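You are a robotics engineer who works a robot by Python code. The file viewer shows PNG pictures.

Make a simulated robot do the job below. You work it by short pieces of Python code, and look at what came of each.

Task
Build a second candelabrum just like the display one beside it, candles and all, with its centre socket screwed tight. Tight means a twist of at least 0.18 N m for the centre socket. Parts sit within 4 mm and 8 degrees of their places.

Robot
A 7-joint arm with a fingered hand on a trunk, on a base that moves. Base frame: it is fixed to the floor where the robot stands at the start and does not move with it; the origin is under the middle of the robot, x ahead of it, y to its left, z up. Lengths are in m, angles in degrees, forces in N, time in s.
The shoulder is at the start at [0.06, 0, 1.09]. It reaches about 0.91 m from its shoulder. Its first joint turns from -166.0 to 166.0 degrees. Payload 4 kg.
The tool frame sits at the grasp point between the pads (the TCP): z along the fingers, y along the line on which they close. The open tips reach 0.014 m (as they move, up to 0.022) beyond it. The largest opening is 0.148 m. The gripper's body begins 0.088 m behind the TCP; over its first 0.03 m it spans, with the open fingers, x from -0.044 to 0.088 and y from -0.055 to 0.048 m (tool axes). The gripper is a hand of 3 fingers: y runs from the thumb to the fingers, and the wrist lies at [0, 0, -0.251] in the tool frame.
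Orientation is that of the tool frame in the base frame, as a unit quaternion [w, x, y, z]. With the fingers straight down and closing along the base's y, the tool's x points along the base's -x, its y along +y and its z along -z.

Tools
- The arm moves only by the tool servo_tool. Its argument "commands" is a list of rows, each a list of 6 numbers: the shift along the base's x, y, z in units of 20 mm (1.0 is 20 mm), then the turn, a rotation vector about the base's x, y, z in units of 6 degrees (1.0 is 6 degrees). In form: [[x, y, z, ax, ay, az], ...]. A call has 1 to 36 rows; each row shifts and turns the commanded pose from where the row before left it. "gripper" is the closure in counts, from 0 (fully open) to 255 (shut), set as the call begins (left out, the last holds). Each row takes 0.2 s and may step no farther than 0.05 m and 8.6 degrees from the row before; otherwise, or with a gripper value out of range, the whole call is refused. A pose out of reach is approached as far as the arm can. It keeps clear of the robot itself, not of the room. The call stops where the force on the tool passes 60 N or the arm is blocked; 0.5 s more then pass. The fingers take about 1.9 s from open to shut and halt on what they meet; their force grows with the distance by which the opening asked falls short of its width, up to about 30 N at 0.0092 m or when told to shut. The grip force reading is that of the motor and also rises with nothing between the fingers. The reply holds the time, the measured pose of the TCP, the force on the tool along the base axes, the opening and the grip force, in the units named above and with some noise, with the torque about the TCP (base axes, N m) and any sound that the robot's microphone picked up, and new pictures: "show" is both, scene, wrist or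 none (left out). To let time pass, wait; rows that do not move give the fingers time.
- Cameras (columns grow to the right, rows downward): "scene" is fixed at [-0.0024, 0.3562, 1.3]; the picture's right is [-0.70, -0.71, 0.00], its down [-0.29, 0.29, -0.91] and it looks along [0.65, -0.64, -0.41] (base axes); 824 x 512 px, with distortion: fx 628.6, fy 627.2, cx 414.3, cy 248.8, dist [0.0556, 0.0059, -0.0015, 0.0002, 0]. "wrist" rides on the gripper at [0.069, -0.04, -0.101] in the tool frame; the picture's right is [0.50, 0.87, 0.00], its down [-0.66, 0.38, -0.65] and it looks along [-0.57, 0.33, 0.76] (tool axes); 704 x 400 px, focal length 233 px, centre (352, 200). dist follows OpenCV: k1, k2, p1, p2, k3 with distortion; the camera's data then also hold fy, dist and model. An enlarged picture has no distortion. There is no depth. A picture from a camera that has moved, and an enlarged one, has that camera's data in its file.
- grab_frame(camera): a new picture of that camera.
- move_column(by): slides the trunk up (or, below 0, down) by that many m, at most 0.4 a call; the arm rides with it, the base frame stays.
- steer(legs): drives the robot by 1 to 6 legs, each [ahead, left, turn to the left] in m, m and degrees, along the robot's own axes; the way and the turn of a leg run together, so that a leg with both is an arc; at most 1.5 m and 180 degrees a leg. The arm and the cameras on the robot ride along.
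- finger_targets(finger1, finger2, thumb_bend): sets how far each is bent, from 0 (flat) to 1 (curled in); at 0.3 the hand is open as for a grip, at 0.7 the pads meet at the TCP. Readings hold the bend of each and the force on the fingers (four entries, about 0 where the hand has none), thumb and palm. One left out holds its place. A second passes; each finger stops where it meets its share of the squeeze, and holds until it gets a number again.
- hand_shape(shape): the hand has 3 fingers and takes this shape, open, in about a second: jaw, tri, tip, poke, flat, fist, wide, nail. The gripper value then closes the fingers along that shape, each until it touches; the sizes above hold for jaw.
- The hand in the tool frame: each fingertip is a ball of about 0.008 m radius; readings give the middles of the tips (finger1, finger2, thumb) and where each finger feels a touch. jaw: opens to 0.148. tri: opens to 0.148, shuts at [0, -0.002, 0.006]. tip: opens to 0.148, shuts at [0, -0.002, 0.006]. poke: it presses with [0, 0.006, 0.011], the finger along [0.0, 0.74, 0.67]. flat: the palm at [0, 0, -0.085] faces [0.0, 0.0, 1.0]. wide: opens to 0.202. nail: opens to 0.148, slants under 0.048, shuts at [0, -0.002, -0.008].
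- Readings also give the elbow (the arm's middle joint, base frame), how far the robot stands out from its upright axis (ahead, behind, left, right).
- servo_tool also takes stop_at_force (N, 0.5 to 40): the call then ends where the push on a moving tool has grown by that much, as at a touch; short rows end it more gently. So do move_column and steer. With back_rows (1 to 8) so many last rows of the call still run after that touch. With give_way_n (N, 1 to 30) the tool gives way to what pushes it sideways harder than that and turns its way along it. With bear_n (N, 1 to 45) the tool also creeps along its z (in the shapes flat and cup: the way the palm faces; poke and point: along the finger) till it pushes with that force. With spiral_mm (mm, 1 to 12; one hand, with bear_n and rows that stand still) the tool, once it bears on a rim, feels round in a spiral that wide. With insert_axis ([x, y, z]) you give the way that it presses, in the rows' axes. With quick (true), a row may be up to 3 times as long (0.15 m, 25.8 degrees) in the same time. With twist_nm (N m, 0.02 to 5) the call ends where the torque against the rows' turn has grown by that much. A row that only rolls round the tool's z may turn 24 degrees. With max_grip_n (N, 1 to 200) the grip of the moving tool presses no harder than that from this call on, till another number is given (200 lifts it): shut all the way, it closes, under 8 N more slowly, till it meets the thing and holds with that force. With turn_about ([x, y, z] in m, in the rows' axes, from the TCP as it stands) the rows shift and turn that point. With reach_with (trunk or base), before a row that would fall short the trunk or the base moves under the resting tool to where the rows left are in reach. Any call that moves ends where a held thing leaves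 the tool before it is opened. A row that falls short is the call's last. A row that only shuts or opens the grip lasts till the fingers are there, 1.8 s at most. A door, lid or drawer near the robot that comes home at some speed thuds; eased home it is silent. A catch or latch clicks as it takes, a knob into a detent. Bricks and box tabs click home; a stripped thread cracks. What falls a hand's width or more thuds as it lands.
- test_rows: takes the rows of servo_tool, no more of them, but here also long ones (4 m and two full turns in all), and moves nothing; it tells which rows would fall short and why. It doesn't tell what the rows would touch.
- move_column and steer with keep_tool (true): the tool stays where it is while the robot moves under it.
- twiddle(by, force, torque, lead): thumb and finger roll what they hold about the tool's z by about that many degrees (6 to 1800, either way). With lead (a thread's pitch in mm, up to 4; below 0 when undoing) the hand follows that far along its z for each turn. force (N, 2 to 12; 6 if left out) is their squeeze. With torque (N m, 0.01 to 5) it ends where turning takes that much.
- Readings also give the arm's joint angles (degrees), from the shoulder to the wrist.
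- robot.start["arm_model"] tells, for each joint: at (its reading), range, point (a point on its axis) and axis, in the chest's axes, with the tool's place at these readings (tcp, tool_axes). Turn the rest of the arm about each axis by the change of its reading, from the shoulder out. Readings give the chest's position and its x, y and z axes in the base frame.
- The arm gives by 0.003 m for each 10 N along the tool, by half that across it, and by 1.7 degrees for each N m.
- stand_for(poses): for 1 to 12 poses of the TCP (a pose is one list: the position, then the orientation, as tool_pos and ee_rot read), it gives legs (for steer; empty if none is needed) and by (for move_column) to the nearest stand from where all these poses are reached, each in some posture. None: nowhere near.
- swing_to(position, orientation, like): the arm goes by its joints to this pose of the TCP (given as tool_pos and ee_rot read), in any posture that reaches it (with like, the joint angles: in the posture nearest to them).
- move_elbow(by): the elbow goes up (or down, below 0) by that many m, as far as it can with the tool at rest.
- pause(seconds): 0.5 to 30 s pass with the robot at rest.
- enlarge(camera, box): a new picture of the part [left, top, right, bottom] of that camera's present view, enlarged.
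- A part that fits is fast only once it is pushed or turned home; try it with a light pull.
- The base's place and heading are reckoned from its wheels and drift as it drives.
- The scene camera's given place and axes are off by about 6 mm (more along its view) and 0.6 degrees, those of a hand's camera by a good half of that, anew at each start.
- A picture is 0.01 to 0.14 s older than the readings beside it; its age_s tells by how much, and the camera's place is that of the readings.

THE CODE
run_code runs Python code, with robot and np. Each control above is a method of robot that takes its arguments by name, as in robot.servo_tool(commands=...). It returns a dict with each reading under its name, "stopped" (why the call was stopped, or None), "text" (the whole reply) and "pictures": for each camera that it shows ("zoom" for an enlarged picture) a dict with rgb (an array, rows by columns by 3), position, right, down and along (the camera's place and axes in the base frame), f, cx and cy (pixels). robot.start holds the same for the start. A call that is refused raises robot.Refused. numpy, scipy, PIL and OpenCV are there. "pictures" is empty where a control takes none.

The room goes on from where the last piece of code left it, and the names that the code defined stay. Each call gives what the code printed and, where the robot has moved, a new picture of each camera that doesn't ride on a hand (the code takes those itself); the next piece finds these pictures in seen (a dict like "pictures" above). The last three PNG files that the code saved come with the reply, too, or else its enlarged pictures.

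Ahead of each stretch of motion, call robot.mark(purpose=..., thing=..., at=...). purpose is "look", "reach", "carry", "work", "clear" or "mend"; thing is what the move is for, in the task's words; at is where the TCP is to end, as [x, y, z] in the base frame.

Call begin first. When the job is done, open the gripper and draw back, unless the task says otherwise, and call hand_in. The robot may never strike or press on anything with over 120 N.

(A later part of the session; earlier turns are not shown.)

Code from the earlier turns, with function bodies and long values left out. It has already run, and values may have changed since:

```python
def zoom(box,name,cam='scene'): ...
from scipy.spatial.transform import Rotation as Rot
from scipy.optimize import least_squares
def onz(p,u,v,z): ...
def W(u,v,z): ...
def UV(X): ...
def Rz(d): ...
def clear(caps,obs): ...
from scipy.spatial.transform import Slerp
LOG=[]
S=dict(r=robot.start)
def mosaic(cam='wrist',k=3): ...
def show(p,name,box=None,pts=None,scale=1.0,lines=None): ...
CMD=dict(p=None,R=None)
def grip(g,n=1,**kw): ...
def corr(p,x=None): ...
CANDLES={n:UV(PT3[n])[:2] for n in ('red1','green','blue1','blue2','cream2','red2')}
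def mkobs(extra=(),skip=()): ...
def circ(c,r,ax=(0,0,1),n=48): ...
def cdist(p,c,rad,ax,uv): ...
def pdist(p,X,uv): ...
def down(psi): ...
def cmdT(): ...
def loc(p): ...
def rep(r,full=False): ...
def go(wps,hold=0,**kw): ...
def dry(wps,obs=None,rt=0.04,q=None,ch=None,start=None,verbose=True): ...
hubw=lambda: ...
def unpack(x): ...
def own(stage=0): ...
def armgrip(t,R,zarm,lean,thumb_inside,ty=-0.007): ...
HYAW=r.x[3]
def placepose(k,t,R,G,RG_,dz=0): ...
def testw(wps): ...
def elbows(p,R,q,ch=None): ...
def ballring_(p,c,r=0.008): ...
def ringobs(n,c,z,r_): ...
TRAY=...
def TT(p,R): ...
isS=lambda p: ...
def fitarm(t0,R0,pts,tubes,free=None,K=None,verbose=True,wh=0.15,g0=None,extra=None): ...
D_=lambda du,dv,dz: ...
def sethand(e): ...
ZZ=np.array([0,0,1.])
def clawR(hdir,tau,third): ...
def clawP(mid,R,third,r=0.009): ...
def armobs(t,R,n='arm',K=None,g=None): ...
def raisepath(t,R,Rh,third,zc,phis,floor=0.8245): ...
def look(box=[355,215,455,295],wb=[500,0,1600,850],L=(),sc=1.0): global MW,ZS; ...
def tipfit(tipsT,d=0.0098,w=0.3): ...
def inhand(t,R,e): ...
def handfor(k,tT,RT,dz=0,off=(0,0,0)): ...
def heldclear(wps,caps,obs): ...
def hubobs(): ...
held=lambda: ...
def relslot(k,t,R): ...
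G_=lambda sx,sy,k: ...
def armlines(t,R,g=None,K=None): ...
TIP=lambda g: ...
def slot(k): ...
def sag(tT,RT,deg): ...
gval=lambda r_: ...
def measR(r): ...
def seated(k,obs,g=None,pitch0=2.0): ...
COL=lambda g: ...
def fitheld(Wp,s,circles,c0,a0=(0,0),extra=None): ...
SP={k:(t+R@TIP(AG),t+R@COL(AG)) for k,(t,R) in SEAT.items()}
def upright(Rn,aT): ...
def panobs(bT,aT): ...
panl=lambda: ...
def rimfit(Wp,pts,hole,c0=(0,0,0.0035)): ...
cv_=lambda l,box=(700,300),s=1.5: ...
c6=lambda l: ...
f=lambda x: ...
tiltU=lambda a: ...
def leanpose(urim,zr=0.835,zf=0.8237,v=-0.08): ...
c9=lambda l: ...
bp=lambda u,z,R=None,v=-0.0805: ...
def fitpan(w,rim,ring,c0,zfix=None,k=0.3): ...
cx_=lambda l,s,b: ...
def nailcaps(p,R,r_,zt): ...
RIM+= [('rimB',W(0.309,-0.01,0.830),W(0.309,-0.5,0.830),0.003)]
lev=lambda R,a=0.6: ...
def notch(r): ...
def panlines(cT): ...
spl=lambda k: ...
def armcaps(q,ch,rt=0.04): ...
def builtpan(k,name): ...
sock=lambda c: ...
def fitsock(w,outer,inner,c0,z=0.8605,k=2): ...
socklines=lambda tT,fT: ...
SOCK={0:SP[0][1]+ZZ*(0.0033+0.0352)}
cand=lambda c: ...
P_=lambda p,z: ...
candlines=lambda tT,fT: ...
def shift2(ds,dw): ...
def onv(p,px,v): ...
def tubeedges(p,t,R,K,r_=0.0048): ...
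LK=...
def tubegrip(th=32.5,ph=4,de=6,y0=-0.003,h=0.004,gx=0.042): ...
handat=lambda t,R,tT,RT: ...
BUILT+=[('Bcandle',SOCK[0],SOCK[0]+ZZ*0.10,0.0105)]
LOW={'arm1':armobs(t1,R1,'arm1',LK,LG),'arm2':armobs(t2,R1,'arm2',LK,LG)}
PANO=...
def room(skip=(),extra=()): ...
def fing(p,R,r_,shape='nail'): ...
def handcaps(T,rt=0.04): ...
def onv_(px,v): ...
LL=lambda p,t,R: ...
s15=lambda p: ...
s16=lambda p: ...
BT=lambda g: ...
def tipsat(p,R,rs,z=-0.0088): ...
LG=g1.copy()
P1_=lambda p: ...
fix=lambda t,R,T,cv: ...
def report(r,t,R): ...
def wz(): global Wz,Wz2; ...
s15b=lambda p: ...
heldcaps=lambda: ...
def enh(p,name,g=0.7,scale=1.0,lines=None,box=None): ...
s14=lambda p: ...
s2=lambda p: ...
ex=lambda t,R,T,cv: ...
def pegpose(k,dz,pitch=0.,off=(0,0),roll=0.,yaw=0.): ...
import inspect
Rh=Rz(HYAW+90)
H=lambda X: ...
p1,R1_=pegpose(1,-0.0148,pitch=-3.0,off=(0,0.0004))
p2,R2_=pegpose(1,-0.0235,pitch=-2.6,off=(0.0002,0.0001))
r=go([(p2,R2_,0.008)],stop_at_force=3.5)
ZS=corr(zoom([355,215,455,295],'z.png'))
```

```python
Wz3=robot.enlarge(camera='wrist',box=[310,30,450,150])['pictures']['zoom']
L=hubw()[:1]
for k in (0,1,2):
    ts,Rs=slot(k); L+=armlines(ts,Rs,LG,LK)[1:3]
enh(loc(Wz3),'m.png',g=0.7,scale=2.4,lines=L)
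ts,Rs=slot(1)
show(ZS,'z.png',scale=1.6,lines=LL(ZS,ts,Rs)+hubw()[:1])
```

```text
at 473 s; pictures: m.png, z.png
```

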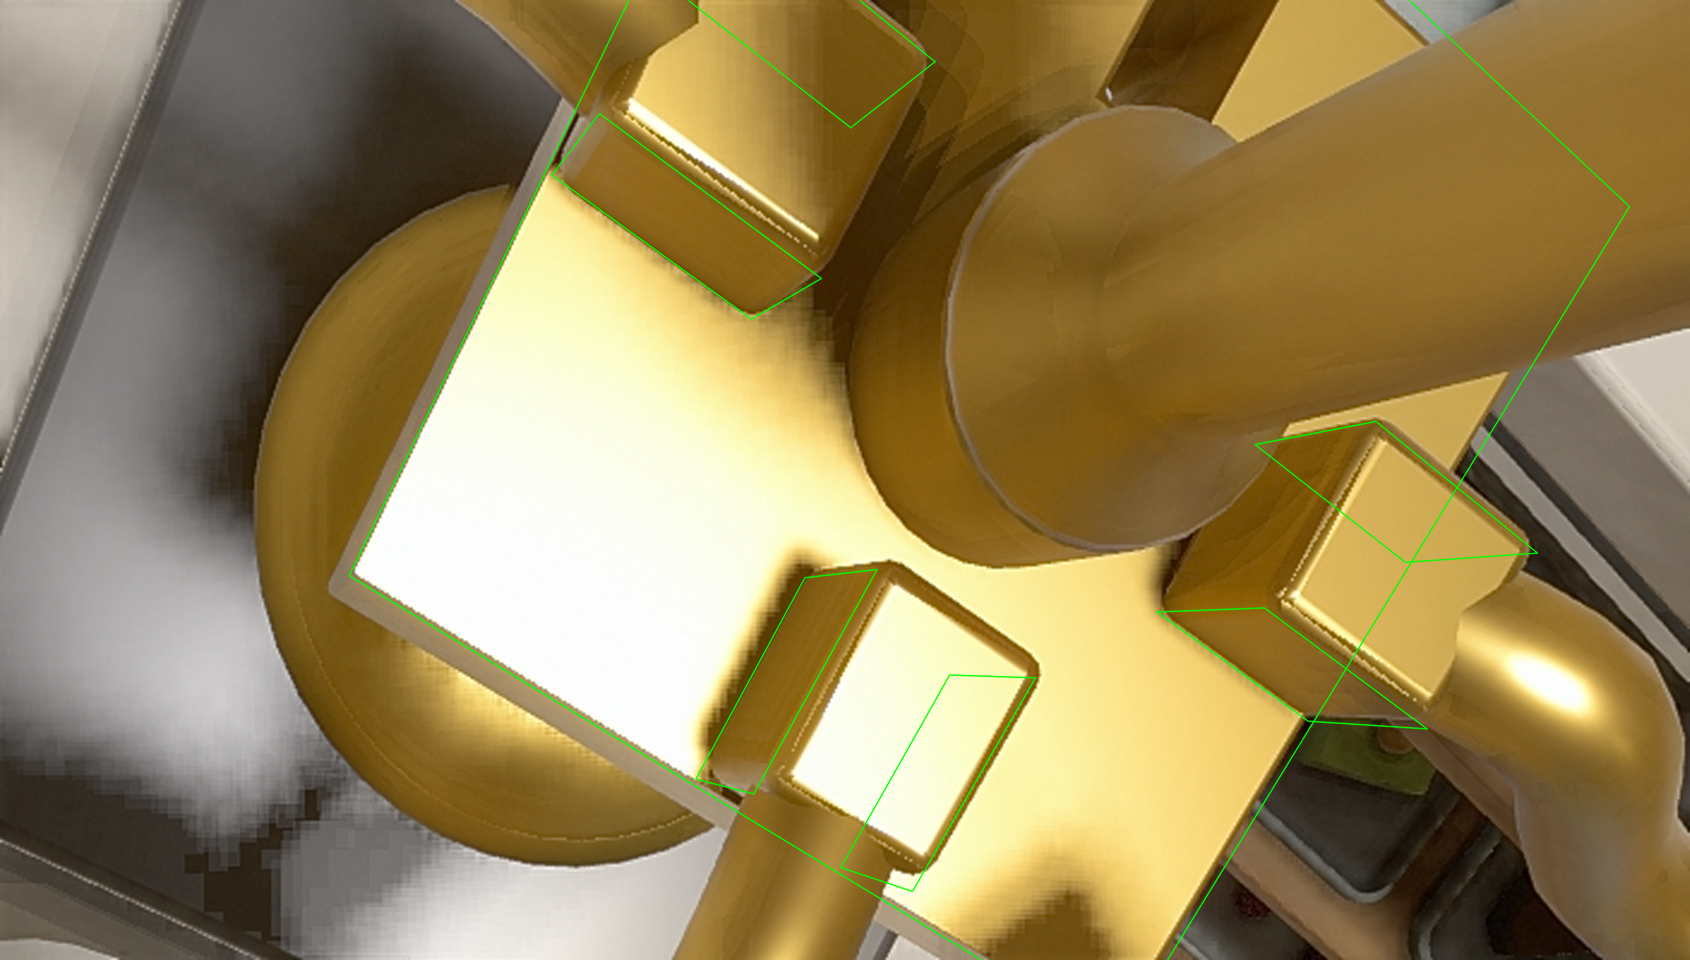

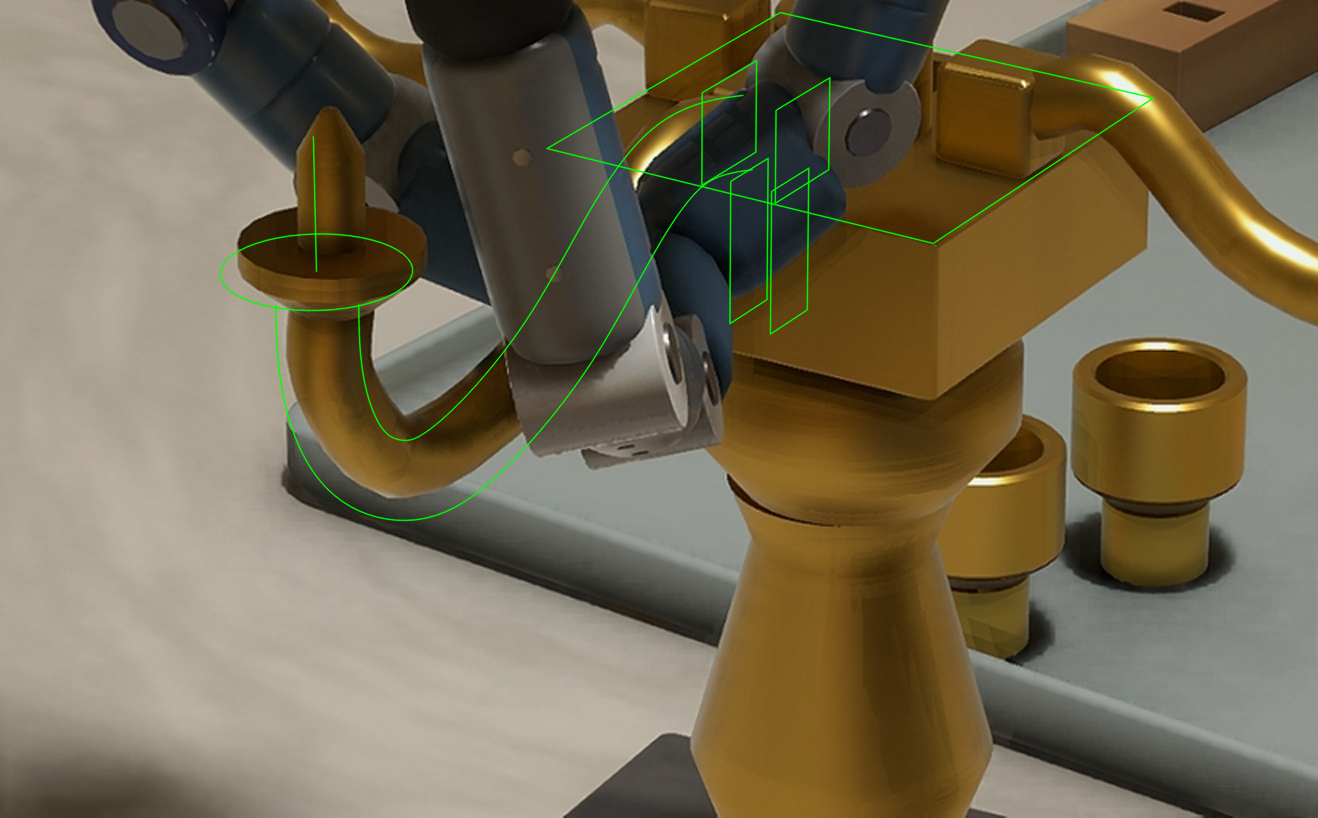

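```python
pr=lambda L:[print(n,UV(a).round(3),UV(b).round(3),r_) for n,a,b,r_ in L]
pr(TRAY); print({k:len(v) for k,v in PANO.items()},{k:len(v) for k,v in LOW.items()},CANDLES); print(set(o[0] for o in BUILT)); pr(mkobs(skip=('rod','cs','arm1','arm2')))
print(SP,SOCK,HYAW)
```

```text
sA [ 0.174 -0.006  0.86 ] [ 0.167 -0.007  0.86 ] 0.0005
sA [ 0.167 -0.007  0.86 ] [ 0.161 -0.011  0.86 ] 0.0005
sA [ 0.161 -0.011  0.86 ] [ 0.158 -0.018  0.86 ] 0.0005
sA [ 0.158 -0.018  0.86 ] [ 0.158 -0.026  0.86 ] 0.0005
sA [ 0.158 -0.026  0.86 ] [ 0.163 -0.032  0.86 ] 0.0005
sA [ 0.163 -0.032  0.86 ] [ 0.17  -0.035  0.86 ] 0.0005
sA [ 0.17  -0.035  0.86 ] [ 0.177 -0.034  0.86 ] 0.0005
sA [ 0.177 -0.034  0.86 ] [ 0.183 -0.03   0.86 ] 0.0005
sA [ 0.183 -0.03   0.86 ] [ 0.186 -0.023  0.86 ] 0.0005
sA [ 0.186 -0.023  0.86 ] [ 0.185 -0.015  0.86 ] 0.0005
sA [ 0.185 -0.015  0.86 ] [ 0.181 -0.009  0.86 ] 0.0005
sA [ 0.181 -0.009  0.86 ] [ 0.174 -0.006  0.86 ] 0.0005
sB [ 0.165 -0.046  0.86 ] [ 0.157 -0.046  0.86 ] 0.0005
sB [ 0.157 -0.046  0.86 ] [ 0.151 -0.051  0.86 ] 0.0005
sB [ 0.151 -0.051  0.86 ] [ 0.148 -0.058  0.86 ] 0.0005
sB [ 0.148 -0.058  0.86 ] [ 0.149 -0.065  0.86 ] 0.0005
sB [ 0.149 -0.065  0.86 ] [ 0.154 -0.071  0.86 ] 0.0005
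sB [ 0.154 -0.071  0.86 ] [ 0.16  -0.074  0.86 ] 0.0005
sB [ 0.16  -0.074  0.86 ] [ 0.168 -0.073  0.86 ] 0.0005
sB [ 0.168 -0.073  0.86 ] [ 0.174 -0.069  0.86 ] 0.0005
sB [ 0.174 -0.069  0.86 ] [ 0.177 -0.062  0.86 ] 0.0005
sB [ 0.177 -0.062  0.86 ] [ 0.176 -0.055  0.86 ] 0.0005
sB [ 0.176 -0.055  0.86 ] [ 0.172 -0.049  0.86 ] 0.0005
sB [ 0.172 -0.049  0.86 ] [ 0.165 -0.046  0.86 ] 0.0005
sC [ 0.251 -0.298  0.86 ] [ 0.243 -0.299  0.86 ] 0.0005
sC [ 0.243 -0.299  0.86 ] [ 0.237 -0.303  0.86 ] 0.0005
sC [ 0.237 -0.303  0.86 ] [ 0.234 -0.31   0.86 ] 0.0005
sC [ 0.234 -0.31   0.86 ] [ 0.235 -0.318  0.86 ] 0.0005
sC [ 0.235 -0.318  0.86 ] [ 0.24  -0.324  0.86 ] 0.0005
sC [ 0.24  -0.324  0.86 ] [ 0.247 -0.327  0.86 ] 0.0005
sC [ 0.247 -0.327  0.86 ] [ 0.254 -0.326  0.86 ] 0.0005
sC [ 0.254 -0.326  0.86 ] [ 0.26  -0.321  0.86 ] 0.0005
sC [ 0.26  -0.321  0.86 ] [ 0.263 -0.314  0.86 ] 0.0005
sC [ 0.263 -0.314  0.86 ] [ 0.262 -0.307  0.86 ] 0.0005
sC [ 0.262 -0.307  0.86 ] [ 0.258 -0.301  0.86 ] 0.0005
sC [ 0.258 -0.301  0.86 ] [ 0.251 -0.298  0.86 ] 0.0005
{'pan2': 10, 'pan3': 10, 'pan4': 10} {'arm2': 21} {'green': array([ 0.1093, -0.3243]), 'blue1': array([ 0.1094, -0.3897]), 'blue2': array([ 0.0646, -0.292 ]), 'cream2': array([ 0.0649, -0.3567]), 'red2': array([ 0.0647, -0.4221]), 'cream1': array([ 0.1095, -0.4551])}
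{'B', 'Bsock', 'Bcandle', 'A', 'Bcollar', 'Ablk', 'Bpan', 'Bblk', 'Acollar'}
Dstem [0.214 0.38  0.87 ] [0.214 0.38  1.23 ] 0.015
Dhub [0.214 0.38  0.97 ] [0.214 0.38  0.99 ] 0.042
Dcandle [0.306 0.38  0.98 ] [0.306 0.38  1.225] 0.012
Dpan [0.306 0.38  1.092] [0.306 0.38  1.093] 0.028
Darm [0.214 0.38  1.01 ] [0.306 0.38  0.98 ] 0.012
Dcandle [0.122 0.38  0.98 ] [0.122 0.38  1.225] 0.012
Dpan [0.122 0.38  1.092] [0.122 0.38  1.093] 0.028
Darm [0.214 0.38  1.01 ] [0.122 0.38  0.98 ] 0.012
Dcandle [0.214 0.501 0.98 ] [0.214 0.501 1.18 ] 0.012
Dpan [0.214 0.501 1.046] [0.214 0.501 1.047] 0.028
Darm [0.214 0.38  1.01 ] [0.214 0.501 0.98 ] 0.012
Dcandle [0.214 0.259 0.98 ] [0.214 0.259 1.18 ] 0.012
Dpan [0.214 0.259 1.046] [0.214 0.259 1.047] 0.028
Darm [0.214 0.38  1.01 ] [0.214 0.259 0.98 ] 0.012
green [ 0.109 -0.324  0.83 ] [ 0.109 -0.324  0.945] 0.011
blue1 [ 0.109 -0.39   0.83 ] [ 0.109 -0.39   0.945] 0.011
blue2 [ 0.065 -0.292  0.83 ] [ 0.065 -0.292  0.945] 0.011
cream2 [ 0.065 -0.357  0.83 ] [ 0.065 -0.357  0.945] 0.011
red2 [ 0.065 -0.422  0.83 ] [ 0.065 -0.422  0.945] 0.011
cream1 [ 0.109 -0.455  0.83 ] [ 0.109 -0.455  0.945] 0.011
rack [ 0.273 -0.23   0.833] [ 0.273 -0.425  0.833] 0.013
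{0: (array([ 0.6432, -0.1755,  1.067 ]), array([ 0.6435, -0.1757,  1.0497])), 2: (array([ 0.4659, -0.2242,  1.0673]), array([ 0.4654, -0.224 ,  1.05  ]))} {0: array([ 0.6445, -0.1746,  1.0882])} 13.946021103483467
at 473 s; pictures: none, as the robot has not moved
```

```python
print(len(RIM)); pr(RIM)
for r_,p_,R_ in LOG:
    if 395<r_['time_s']<436: 
        x=Rz(-8.45)@R_[:,0]; print(r_['time_s'],UV(p_).round(3),'psi',round(np.degrees(np.arctan2(x[1],x[0]))),r_['finger_gap'],r_['joint angles'])
ts,Rs=slot(1); BL=armobs(ts,Rs,'L',LK,LG)
cur=CMD['p'].copy(); Rc=CMD['R'].copy(); x=Rz(-8.45)@Rc[:,0]; print('psi now',np.degrees(np.arctan2(x[1],x[0])))
P2=W(0.126,-0.204,0.8322)
Lp=ts+Rs@[LG[6],0,LG[9]]; print(UV(Lp))
for psi in (-175,-160,-146,-130,-110,-90,-60):
    print('psi',psi)
    wps=[(cur+ZZ*0.06+Rs[:,0]*0.012,Rc,0.1),(W(0.075,0.16,1.14),Slerp([0,1],Rot.from_matrix([Rc,down(psi)]))(0.4).as_matrix(),0.22),(W(0.09,-0.1,1.13),down(psi)),(P2+ZZ*0.1,down(psi)),(P2+ZZ*0.03,down(psi))]
    q=dry(wps,obs=room(extra=BL),rt=0.03,start=(cur,Rc))
    q=dry([(P2,down(psi))],obs=room(skip=('pan2',))+RIM,rt=0.0375,start=(P2+ZZ*0.03,down(psi)),q=q)
    q=dry([(P2+ZZ*0.1,down(psi)),(W(0.09,-0.1,1.13),down(psi)),(W(0.075,0.19,1.13),down(psi)),(Lp+ZZ*0.07,down(psi)),(Lp+ZZ*0.008,down(psi))],obs=room(skip=('pan2',)),rt=0.03,start=(P2,down(psi)),q=q)
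```

```text
3
rimL [ 0.05  -0.003  0.832] [ 0.295 -0.003  0.832] 0.003
rimF [ 0.04  -0.01   0.832] [ 0.04  -0.25   0.832] 0.003
rimB [ 0.309 -0.01   0.83 ] [ 0.309 -0.5    0.83 ] 0.003
396.1 [ 0.249 -0.098  0.832] psi -132 0.0457 [40.2, 70.7, 62.3, 77.8, 115.5, -68.4, 41.5]
397.6 [ 0.25  -0.097  0.831] psi -132 0.0455 [39.8, 71.3, 62.3, 76.6, 116.2, -69.3, 40.5]
398.7 [ 0.249 -0.097  0.855] psi -132 0.0453 [40.3, 69.1, 63.5, 76.8, 117.8, -71.2, 40.1]
402.0 [0.186 0.127 1.082] psi -95 0.0452 [47.9, 43.6, 94.0, 101.2, 136.4, -84.9, 29.4]
404.0 [0.188 0.126 1.058] psi -95 0.0456 [47.5, 45.4, 92.5, 104.1, 134.2, -82.1, 30.9]
405.8 [0.188 0.126 1.057] psi -95 0.062 [47.5, 45.4, 92.4, 104.1, 134.2, -82.1, 31.0]
406.7 [0.188 0.128 1.092] psi -95 0.062 [47.9, 43.3, 95.0, 99.9, 136.9, -86.4, 29.1]
409.9 [ 0.274 -0.202  0.876] psi -135 0.0411 [29.5, 78.2, 62.8, 36.8, 118.8, -84.1, 19.5]
411.5 [ 0.276 -0.203  0.848] psi -135 0.0411 [29.1, 80.7, 62.1, 36.4, 118.1, -81.8, 19.5]
413.6 [ 0.276 -0.203  0.848] psi -135 0.0256 [29.1, 80.7, 62.1, 36.4, 118.1, -81.8, 19.5]
417.1 [0.187 0.127 1.099] psi -95 0.0255 [48.3, 41.7, 94.5, 99.1, 138.3, -86.5, 27.7]
418.5 [0.188 0.127 1.075] psi -95 0.0259 [47.8, 43.5, 93.3, 102.1, 136.2, -83.8, 29.5]
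419.9 [0.187 0.126 1.075] psi -95 0.0369 [47.9, 43.6, 93.3, 102.2, 136.1, -83.8, 29.6]
423.6 [ 0.106 -0.257  0.962] psi -146 0.0377 [59.0, 63.5, 68.9, 65.3, 122.7, -84.1, 26.8]
424.8 [ 0.11  -0.26   0.916] psi -146 0.0377 [58.3, 67.2, 66.4, 66.4, 120.6, -79.7, 27.7]
427.0 [ 0.11  -0.26   0.916] psi -146 0.0171 [58.4, 67.2, 66.4, 66.5, 120.7, -79.7, 27.7]
430.9 [0.189 0.13  1.186] psi -160 0.0166 [45.5, 26.5, 85.0, 84.7, 153.6, -92.7, 79.0]
432.4 [0.189 0.126 1.161] psi -160 0.0165 [47.5, 30.5, 88.7, 89.3, 149.5, -90.2, 82.3]
433.7 [0.189 0.126 1.161] psi -160 0.0313 [47.5, 30.4, 88.7, 89.3, 149.5, -90.2, 82.3]
psi now -82.27884667347857
[0.0869 0.2364 1.0013]
psi -175
rows 25 ikerr 0.0000 clear 0.0124 ('f2m', 'Lcollar') q_end [ 56.  62.  55.  81. 127. -65.  64.] elbow [-0.146 -0.069  1.231] margin [ 78.  56.  22.  11.  14.  28. 108.] maxstep 9.0
rows 3 ikerr 0.0000 clear 0.0087 ('cam', 'blue2') q_end [ 55.  64.  53.  81. 125. -62.  65.] elbow [-0.141 -0.075  1.216] margin [109.  54.  93.  66.  37.  51. 107.] maxstep 1.0
rows 20 ikerr 0.0000 clear 0.0102 ('cam', 'blue2') q_end [ 73.  14. 109. 131. 164. -54. 103.] elbow [-0.186  0.16   1.42 ] margin [61. 55. 16. 16.  0. 30. 68.] maxstep 13.0
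psi -160
rows 23 ikerr 0.0000 clear 0.0048 ('cam', 'blue2') q_end [ 57.  64.  58.  81. 124. -67.  51.] elbow [-0.151 -0.074  1.223] margin [ 79.  54.  22.  11.  15.  28. 121.] maxstep 9.0
rows 3 ikerr 0.0000 clear -0.0077 ('cam', 'blue2') q_end [ 56.  66.  56.  81. 122. -64.  51.] elbow [-0.147 -0.079  1.208] margin [107.  52.  89.  66.  41.  49. 121.] maxstep 1.0
rows 20 ikerr 0.0000 clear -0.0052 ('cam', 'blue2') q_end [ 73.  14. 109. 131. 164. -54.  88.] elbow [-0.186  0.16   1.42 ] margin [64. 53. 16. 16.  0. 29. 83.] maxstep 11.0
psi -146
rows 22 ikerr 0.0000 clear 0.007 ('cam', 'blue2') q_end [ 58.  66.  61.  81. 121. -69.  38.] elbow [-0.157 -0.078  1.214] margin [ 80.  52.  22.  11.  15.  27. 129.] maxstep 9.0
rows 3 ikerr 0.0000 clear -0.0045 ('cam', 'blue2') q_end [ 57.  68.  59.  81. 119. -66.  39.] elbow [-0.153 -0.083  1.199] margin [106.  50.  86.  66.  44.  47. 133.] maxstep 1.0
rows 20 ikerr 0.0000 clear -0.0023 ('cam', 'blue2') q_end [ 73.  14. 109. 131. 164. -54.  74.] elbow [-0.186  0.16   1.42 ] margin [69. 51. 17. 16.  0. 27. 97.] maxstep 8.0
psi -130
rows 21 ikerr 0.0000 clear 0.0123 ('f2m', 'Lcollar') q_end [ 59.  68.  65.  81. 117. -71.  23.] elbow [-0.163 -0.084  1.202] margin [ 81.  50.  22.  11.  15.  24. 134.] maxstep 9.0
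rows 3 ikerr 0.0000 clear 0.005 ('cam', 'green') q_end [ 59.  71.  63.  81. 115. -69.  24.] elbow [-0.16  -0.088  1.187] margin [105.  47.  82.  66.  48.  45. 148.] maxstep 1.0
rows 20 ikerr 0.0000 clear 0.0067 ('cam', 'green') q_end [ 73.  14. 109. 131. 164. -54.  58.] elbow [-0.186  0.16   1.42 ] margin [ 75.  49.  20.  16.   0.  24. 113.] maxstep 8.0
psi -110
rows 20 ikerr 0.0000 clear 0.0124 ('f2m', 'Lcollar') q_end [ 61.  72.  70.  81. 112. -75.   5.] elbow [-0.17  -0.09   1.186] margin [ 83.  46.  21.  11.  15.  21. 139.] maxstep 9.0
rows 3 ikerr 0.0000 clear 0.0171 ('cam', 'green') q_end [ 60.  74.  68.  81. 110. -72.   6.] elbow [-0.167 -0.094  1.17 ] margin [103.  44.  77.  66.  52.  41. 166.] maxstep 1.0
rows 20 ikerr 0.0000 clear 0.0183 ('cam', 'green') q_end [ 68.  17. 107. 131. 160. -56.  43.] elbow [-0.182  0.139  1.415] margin [ 81.  45.  23.  16.   4.  21. 127.] maxstep 8.0
psi -90
rows 20 ikerr 0.0000 clear 0.0124 ('f2m', 'Lcollar') q_end [ 62.  75.  75.  81. 107. -78. -14.] elbow [-0.176 -0.095  1.168] margin [ 85.  43.  21.  11.  15.  17. 140.] maxstep 9.0
rows 3 ikerr 0.0000 clear 0.0228 ('f1p', 'blue2') q_end [ 62.  77.  73.  81. 105. -76. -13.] elbow [-0.174 -0.098  1.153] margin [102.  41.  72.  66.  57.  38. 159.] maxstep 1.0
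rows 20 ikerr 0.0000 clear 0.0195 ('f1p', 'blue2') q_end [ 62.  25. 105. 131. 151. -59.  32.] elbow [-0.172  0.097  1.399] margin [ 85.  42.  24.  16.  11.  17. 140.] maxstep 8.0
psi -60
rows 20 ikerr 0.0000 clear 0.0124 ('f2m', 'Lcollar') q_end [ 63.  80.  82.  81. 101. -84. -42.] elbow [-0.181 -0.101  1.142] margin [ 87.  38.  20.  11.  15.  12. 129.] maxstep 9.0
rows 3 ikerr 0.0000 clear 0.0282 ('f2m', 'rimF') q_end [ 63.  83.  80.  81.  99. -81. -42.] elbow [-0.18  -0.103  1.126] margin [101.  35.  66.  66.  64.  32. 130.] maxstep 1.0
rows 20 ikerr 0.0000 clear 0.0295 ('f1p', 'ccup') q_end [ 56.  36. 106. 131. 141. -66.  13.] elbow [-0.154  0.046  1.368] margin [ 90.  36.  25.  16.  18.  12. 129.] maxstep 7.0
at 473 s; pictures: none, as the robot has not moved
```

```python
for rt in (0.022,0.03,0.0375): print(rt,clear(handcaps(cmdT(),rt),room(extra=[o for o in BL if o[0]!='L'])), clear(fing(CMD['p'],CMD['R'],rt),[o for o in BL if o[0]=='L']))
robot.mark(purpose='clear',thing='left low arm',at=[float(x) for x in cur+ZZ*0.06])
r=grip(gval(0.024))
Wz3=robot.enlarge(camera='wrist',box=[310,30,450,150])['pictures']['zoom']
ZS=corr(zoom([355,215,455,295],'z.png'))
enh(loc(Wz3),'m.png',g=0.7,scale=1.6,lines=L)
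show(ZS,'z.png',scale=1.6,lines=LL(ZS,ts,Rs)+hubw()[:1])
```

```text
0.022 (np.float64(0.0113), 'f1', 'Lblk') (np.float64(0.001), 'f1', 'L')
0.03 (np.float64(0.01), 'f1', 'Lblk') (np.float64(0.0052), 'f1', 'L')
0.0375 (np.float64(0.0038), 'f1', 'hub') (np.float64(0.0081), 'f1', 'L')
t 474.0 stop  | uv [0.0859 0.1709 0.9745] F [-0.28, 1.04, 0.42] T [0.0, 0.01, 0.03] gap 0.0309 grip 0.0 ff [0.0, 0.1, 0.0, 0.0] 
  q [72.0, -6.1, 106.6, 138.2, 152.1, -43.0, 18.6] tips [[0.0194, 0.0117, -0.0091], [-0.0196, 0.0112, -0.0078], [0.0, -0.0242, -0.0095]] touch None
at 474 s; pictures: scene, m.png, z.png
```

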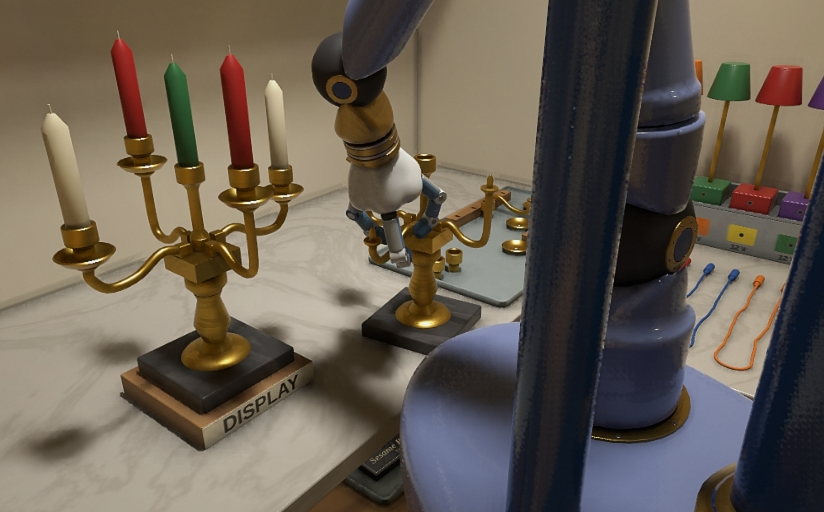

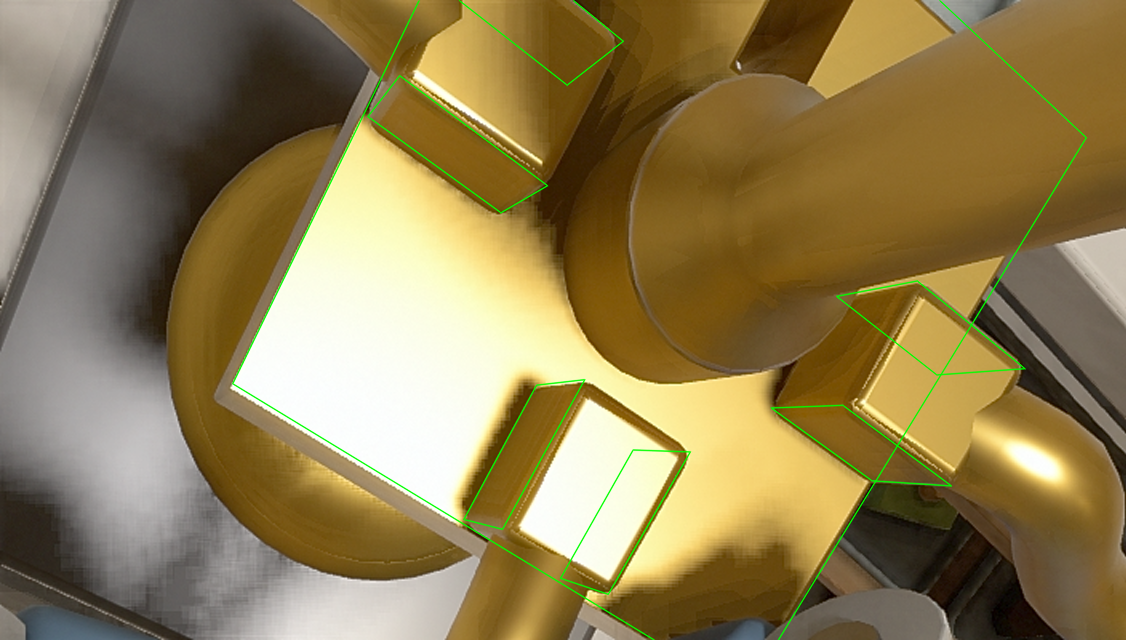

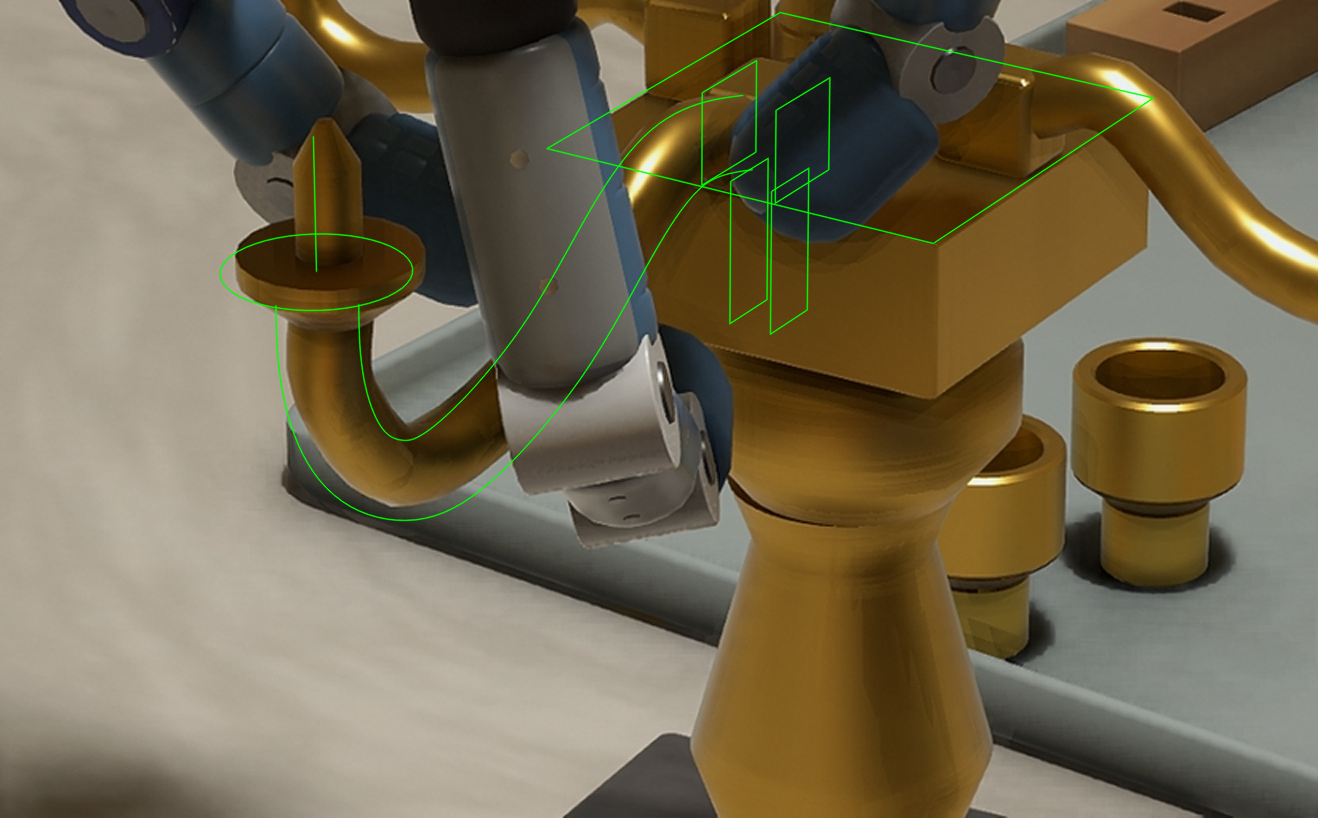

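```python
Wz2=robot.enlarge(camera='wrist',box=[245,275,345,355])['pictures']['zoom']
enh(loc(Wz2),'m.png',g=0.7,scale=1.5)
ZS2=corr(zoom([360,218,400,250],'z.png')); enh(ZS2,'z.png',g=0.7,scale=1.2)
```

```text
at 474 s; pictures: m.png, z.png
```

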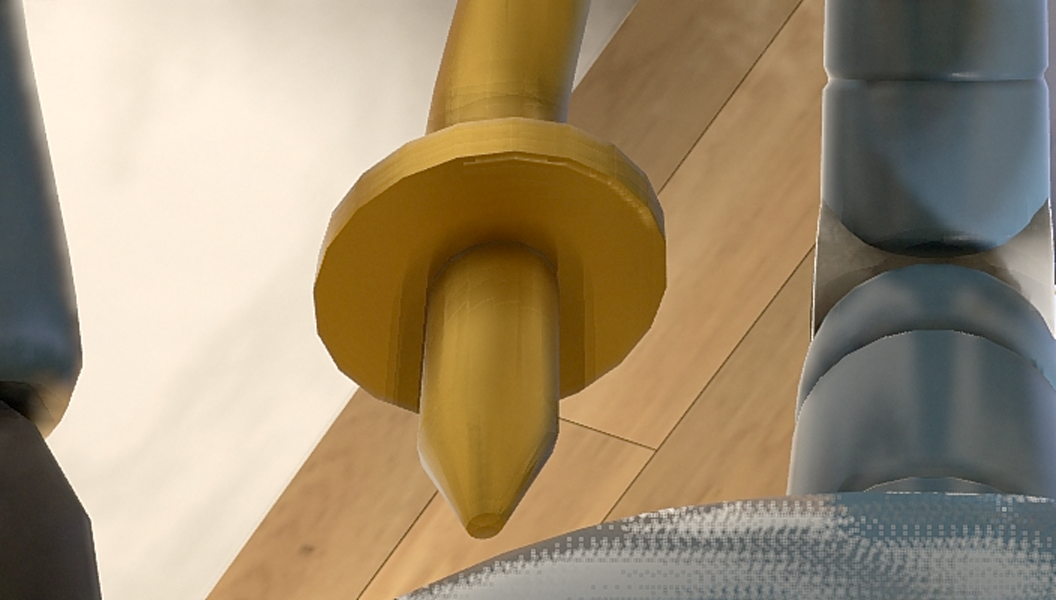

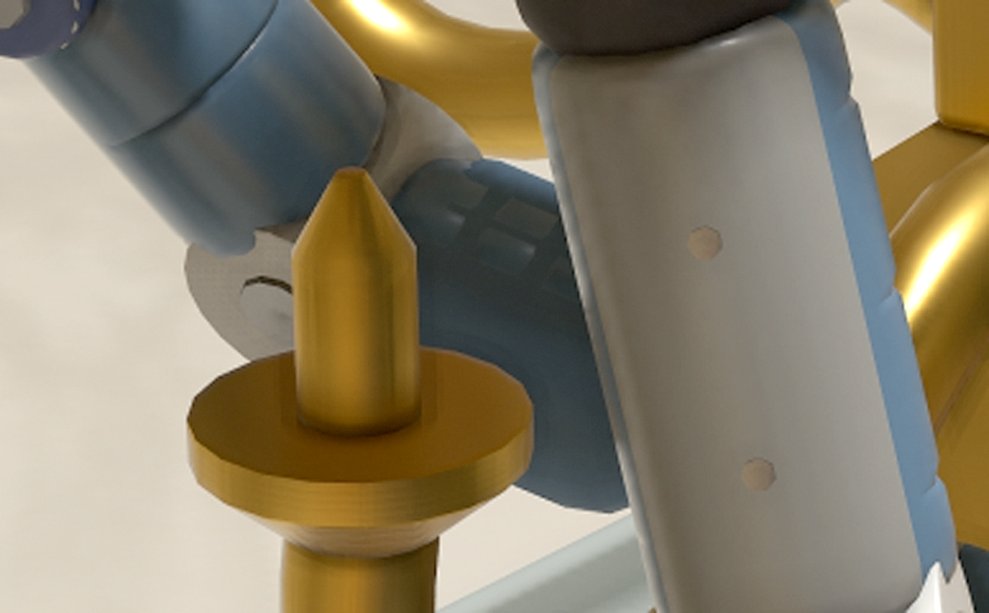

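```python
w=loc(Wz2)
colW=s15([(315,290),(320,338),(360,388),(600,376),(650,328),(665,270),(650,212),(590,165),(516,152),(420,172),(350,225)])
colS=np.array([(188,425),(205,455),(260,478),(360,484),(470,468),(525,430),(532,412),(510,378),(460,354),(240,368),(200,395)])/1.2
def f(x): return np.r_[pdist(w,x[:3],s15((485,525))),pdist(ZS2,x[:3],np.array((350,172))/1.2),cdist(w,x[3:],0.0108,ZZ,colW)*0.5,cdist(ZS2,x[3:],0.0108,ZZ,colS)*0.5]*1000
rr=least_squares(f,np.r_[Lp+ZZ*0.017,Lp],x_scale=0.001); print(UV(rr.x[:3]),UV(rr.x[3:]),rr.fun.round(1),H(rr.x[:3]),H(rr.x[3:]))
SP[1]=(rr.x[:3].copy(),rr.x[3:].copy())
RL=Rs@Rot.from_rotvec([0,np.radians(-1),0]).as_matrix(); BL=armobs(ts,RL,'L',LK,LG); BUILT+=BL
psi=-90
cur=CMD['p'].copy(); Rc=CMD['R'].copy()
w1=[(cur+ZZ*0.06+Rs[:,0]*0.010,Rc,0.1),(W(0.078,0.165,1.125),Slerp([0,1],Rot.from_matrix([Rc,down(psi)]))(0.5).as_matrix(),0.22)]
w2=[(W(0.095,-0.10,1.115),down(psi)),(P2+ZZ*0.10,down(psi)),(P2+ZZ*0.030,down(psi),0.15)]
q=dry(w1,obs=room(),rt=0.024); q=dry(w2,obs=room(),rt=0.0375,start=w1[-1][:2],q=q)
```

```text
[0.0855 0.2368 1.0208] [0.0856 0.2366 1.0041] [ 0.5 -0.1 -0.6 -0.1  0.4  0.4  0.4 -0.  -0.  -0.2 -0.1 -0.   0.   0.1  0.1 -0.3  0.   0.1  0.1  0.2  0.4  0.4  0.3  0.2 -0.1 -0.3] [122.3   1.3  42.7] [122.2   1.3  26. ]
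rows 7 ikerr 0.0000 clear 0.0098 ('f1', 'L') q_end [ 76.  31. 125. 119. 144. -86.  26.] elbow [-0.217  0.073  1.389] margin [ 88.  84.  22.  11.  15.  29. 141.] maxstep 9.0
 test: every row is in reach
rows 15 ikerr 0.0000 clear 0.0207 ('f2', 'pan2') q_end [ 62.  74.  74.  81. 109. -77. -14.] elbow [-0.174 -0.094  1.174] margin [ 85.  44.  23.  28.  21.  20. 147.] maxstep 7.0
at 474 s; pictures: scene
```

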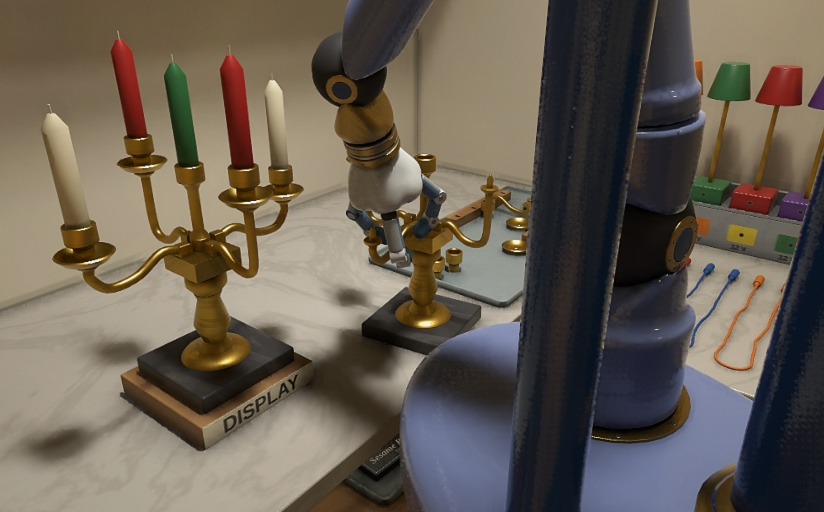

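```python
print(S['r']['time_s'],np.linalg.norm(CMD['p']-cur))
robot.mark(purpose='clear',thing='left low arm',at=[float(x) for x in w1[-1][0]])
r=go(w1)
if not r['stopped']:
    robot.mark(purpose='reach',thing='second drip pan',at=[float(x) for x in P2])
    r=go(w2,gripper=gval(0.0375))
MW=mosaic(); show(loc(MW),'m.png',box=[600,150,1500,850],scale=1.4,lines=[circ(P2+ZZ*0.001,0.0264)])
ZS=corr(zoom([355,145,535,305],'z.png'))
```

```text
474.0 0.0
t 475.8 stop  | uv [0.0747 0.1639 1.1229] F [-0.5, 0.0, 0.2] T [0.01, 0.01, -0.01] gap 0.0313 grip 0.0 ff [0.0, 0.0, 0.0, 0.1] 
  q [77.6, 31.5, 126.2, 120.6, 143.3, -85.1, 26.0] tips [[0.0194, 0.0117, -0.0091], [-0.0196, 0.0112, -0.0078], [0.0, -0.0242, -0.0095]] touch None
  cmd-meas mm [2.8 2.1 2. ] deg [-0.53 -0.42  0.58]
t 479.2 stop  | uv [ 0.1239 -0.2052  0.8603] F [0.6, -0.2, -0.3] T [0.0, -0.02, 0.01] gap 0.059 grip 0.0 ff [0.0, 0.1, 0.0, 0.1] 
  q [62.3, 73.2, 72.7, 82.2, 108.9, -75.3, -14.2] tips [[0.0326, 0.0193, -0.0023], [-0.0334, 0.0188, -0.0001], [0.0001, -0.0382, -0.0014]] touch None
  cmd-meas mm [1.6 1.6 2.1] deg [-0.8  -0.48  0.59]
at 479 s; pictures: scene, m.png, z.png
```

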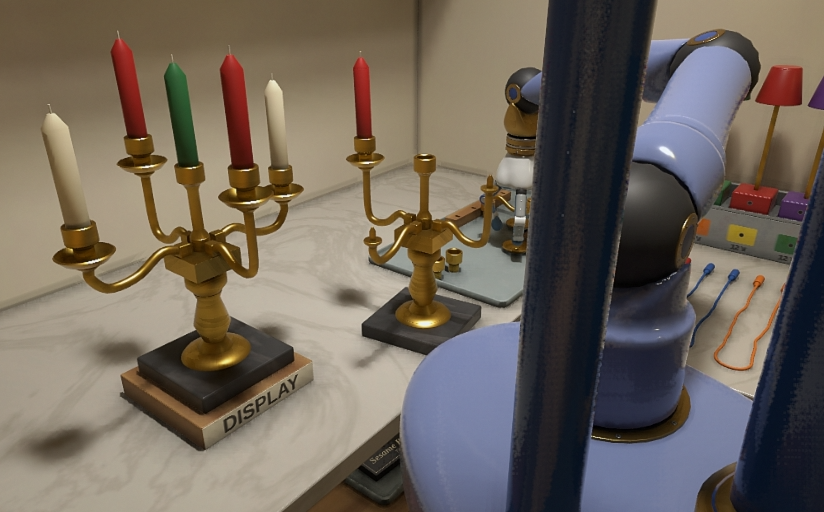

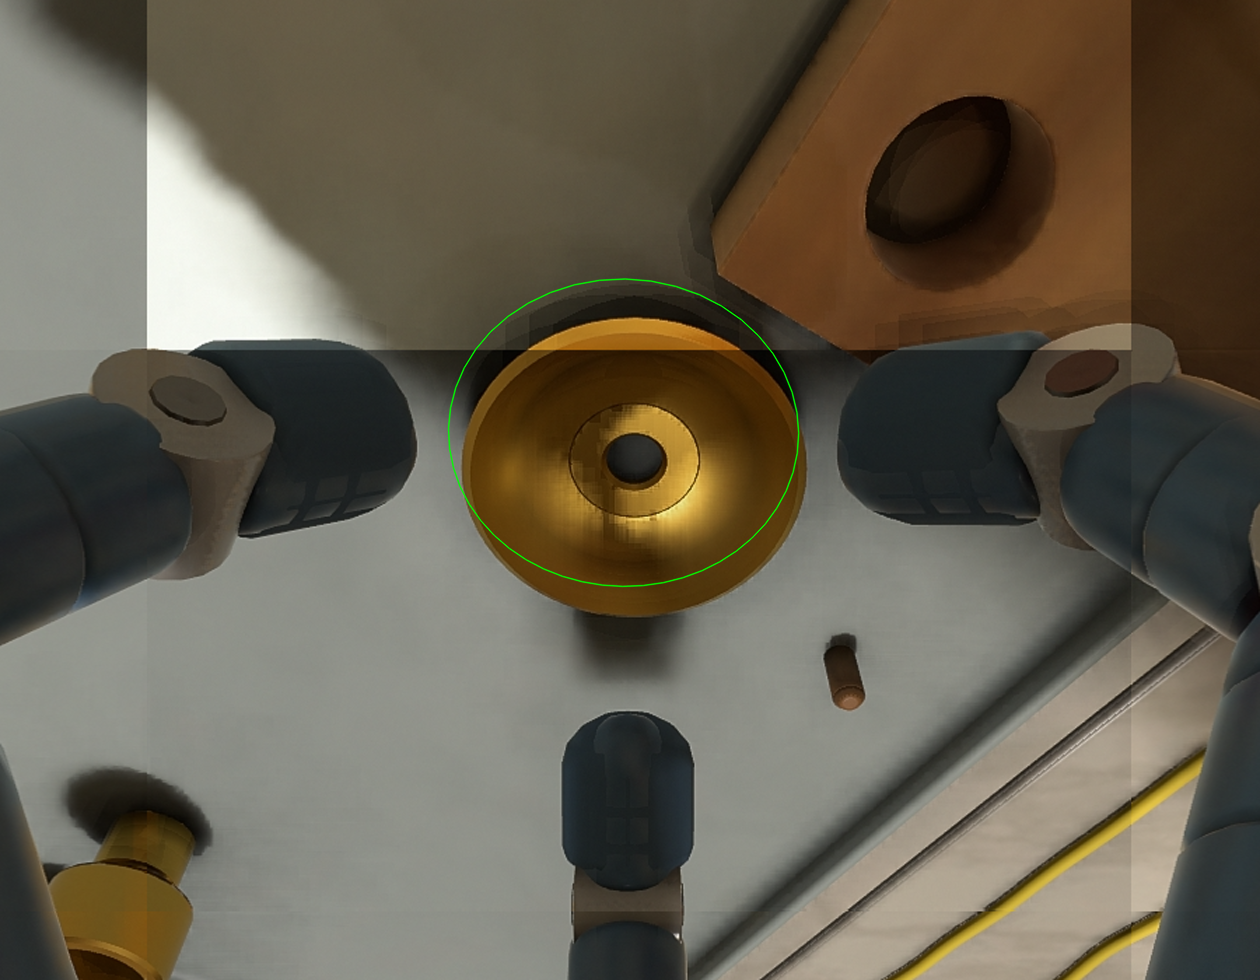

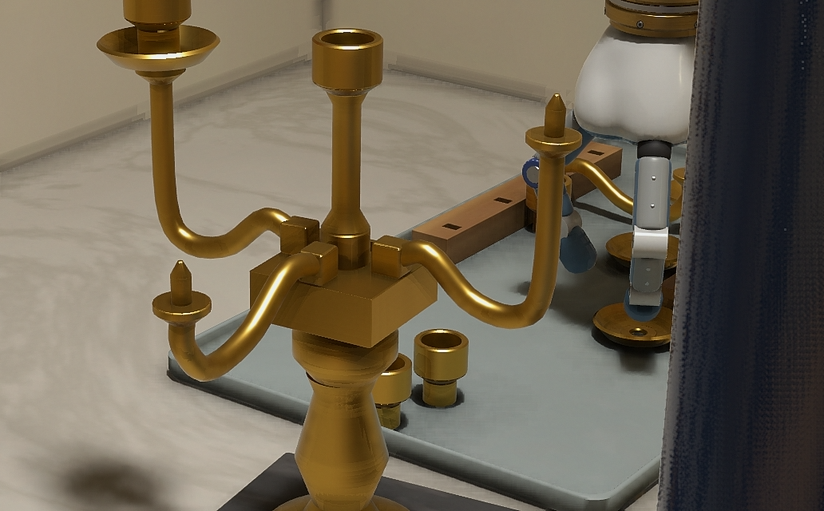

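```python
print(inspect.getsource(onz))
w=loc(MW); B_=[600,150]
rim=cx_([(462,480),(470,425),(520,358),(580,324),(640,317),(700,329),(760,368),(798,425),(806,480),(790,535),(740,586),(690,609),(635,617),(575,607),(520,578),(478,530)],1.4,B_)
ring=cx_([(569,460),(590,420),(635,403),(682,421),(700,460),(682,499),(635,517),(588,498)],1.4,B_)
c2=fitpan(w,rim,ring,P2,zfix=0.8332)
show(w,'m.png',box=[900,0,1900,700],scale=1.2)
for z in (0.8237,0.84,0.845,0.85):
    print(z,[UV(onz(w,cx_(p_,1.4,B_),z)).round(4) for p_ in [(718,275),(713,225),(860,362),(890,0),(850,0),(843,648),(848,698),(960,190)]])
```

```text
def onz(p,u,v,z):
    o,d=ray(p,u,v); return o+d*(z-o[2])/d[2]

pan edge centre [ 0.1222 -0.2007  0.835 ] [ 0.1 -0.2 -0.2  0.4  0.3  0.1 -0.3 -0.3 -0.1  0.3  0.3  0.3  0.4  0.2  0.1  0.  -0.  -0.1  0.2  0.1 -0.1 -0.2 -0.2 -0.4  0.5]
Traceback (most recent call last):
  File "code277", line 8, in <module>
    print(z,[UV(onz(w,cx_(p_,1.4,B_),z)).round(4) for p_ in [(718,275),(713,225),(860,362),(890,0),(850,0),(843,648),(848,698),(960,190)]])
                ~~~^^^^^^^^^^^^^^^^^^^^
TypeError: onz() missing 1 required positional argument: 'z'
at 479 s; pictures: m.png
```

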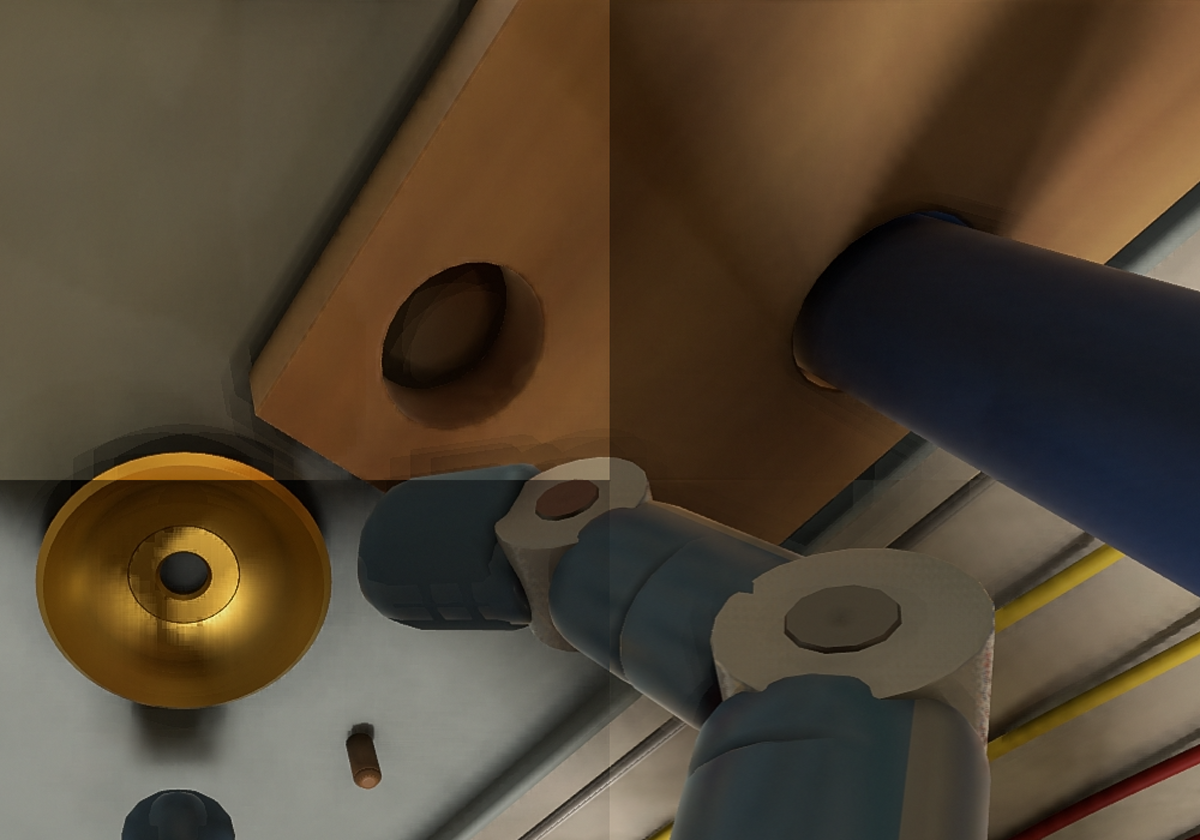

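```python
for z in (0.8255,0.835,0.84,0.845,0.85):
    print(z,[UV(onz(w,*cx_(p_,1.4,B_),z))[:2].round(4).tolist() for p_ in [(718,275),(713,225),(860,362),(890,0),(850,0),(843,648),(848,698),(960,190)]])
```

```text
0.8255 [[0.1263, -0.2315], [0.1306, -0.2369], [0.1005, -0.231], [0.1266, -0.2695], [0.1307, -0.2671], [0.0665, -0.1833], [0.0573, -0.173], [0.1045, -0.2573]]
0.835 [[0.1288, -0.2343], [0.1329, -0.2394], [0.1048, -0.2339], [0.1291, -0.2697], [0.133, -0.2675], [0.0732, -0.1894], [0.0647, -0.1799], [0.1085, -0.2583]]
0.84 [[0.1302, -0.2358], [0.1341, -0.2406], [0.1071, -0.2354], [0.1305, -0.2698], [0.1342, -0.2677], [0.0768, -0.1927], [0.0685, -0.1835], [0.1107, -0.2589]]
0.845 [[0.1315, -0.2372], [0.1353, -0.2419], [0.1094, -0.2369], [0.1318, -0.2699], [0.1354, -0.2678], [0.0803, -0.1959], [0.0724, -0.1871], [0.1128, -0.2594]]
0.85 [[0.1329, -0.2387], [0.1365, -0.2432], [0.1117, -0.2384], [0.1332, -0.27], [0.1366, -0.268], [0.0838, -0.1991], [0.0762, -0.1907], [0.115, -0.26]]
at 479 s; pictures: none, as the robot has not moved
```

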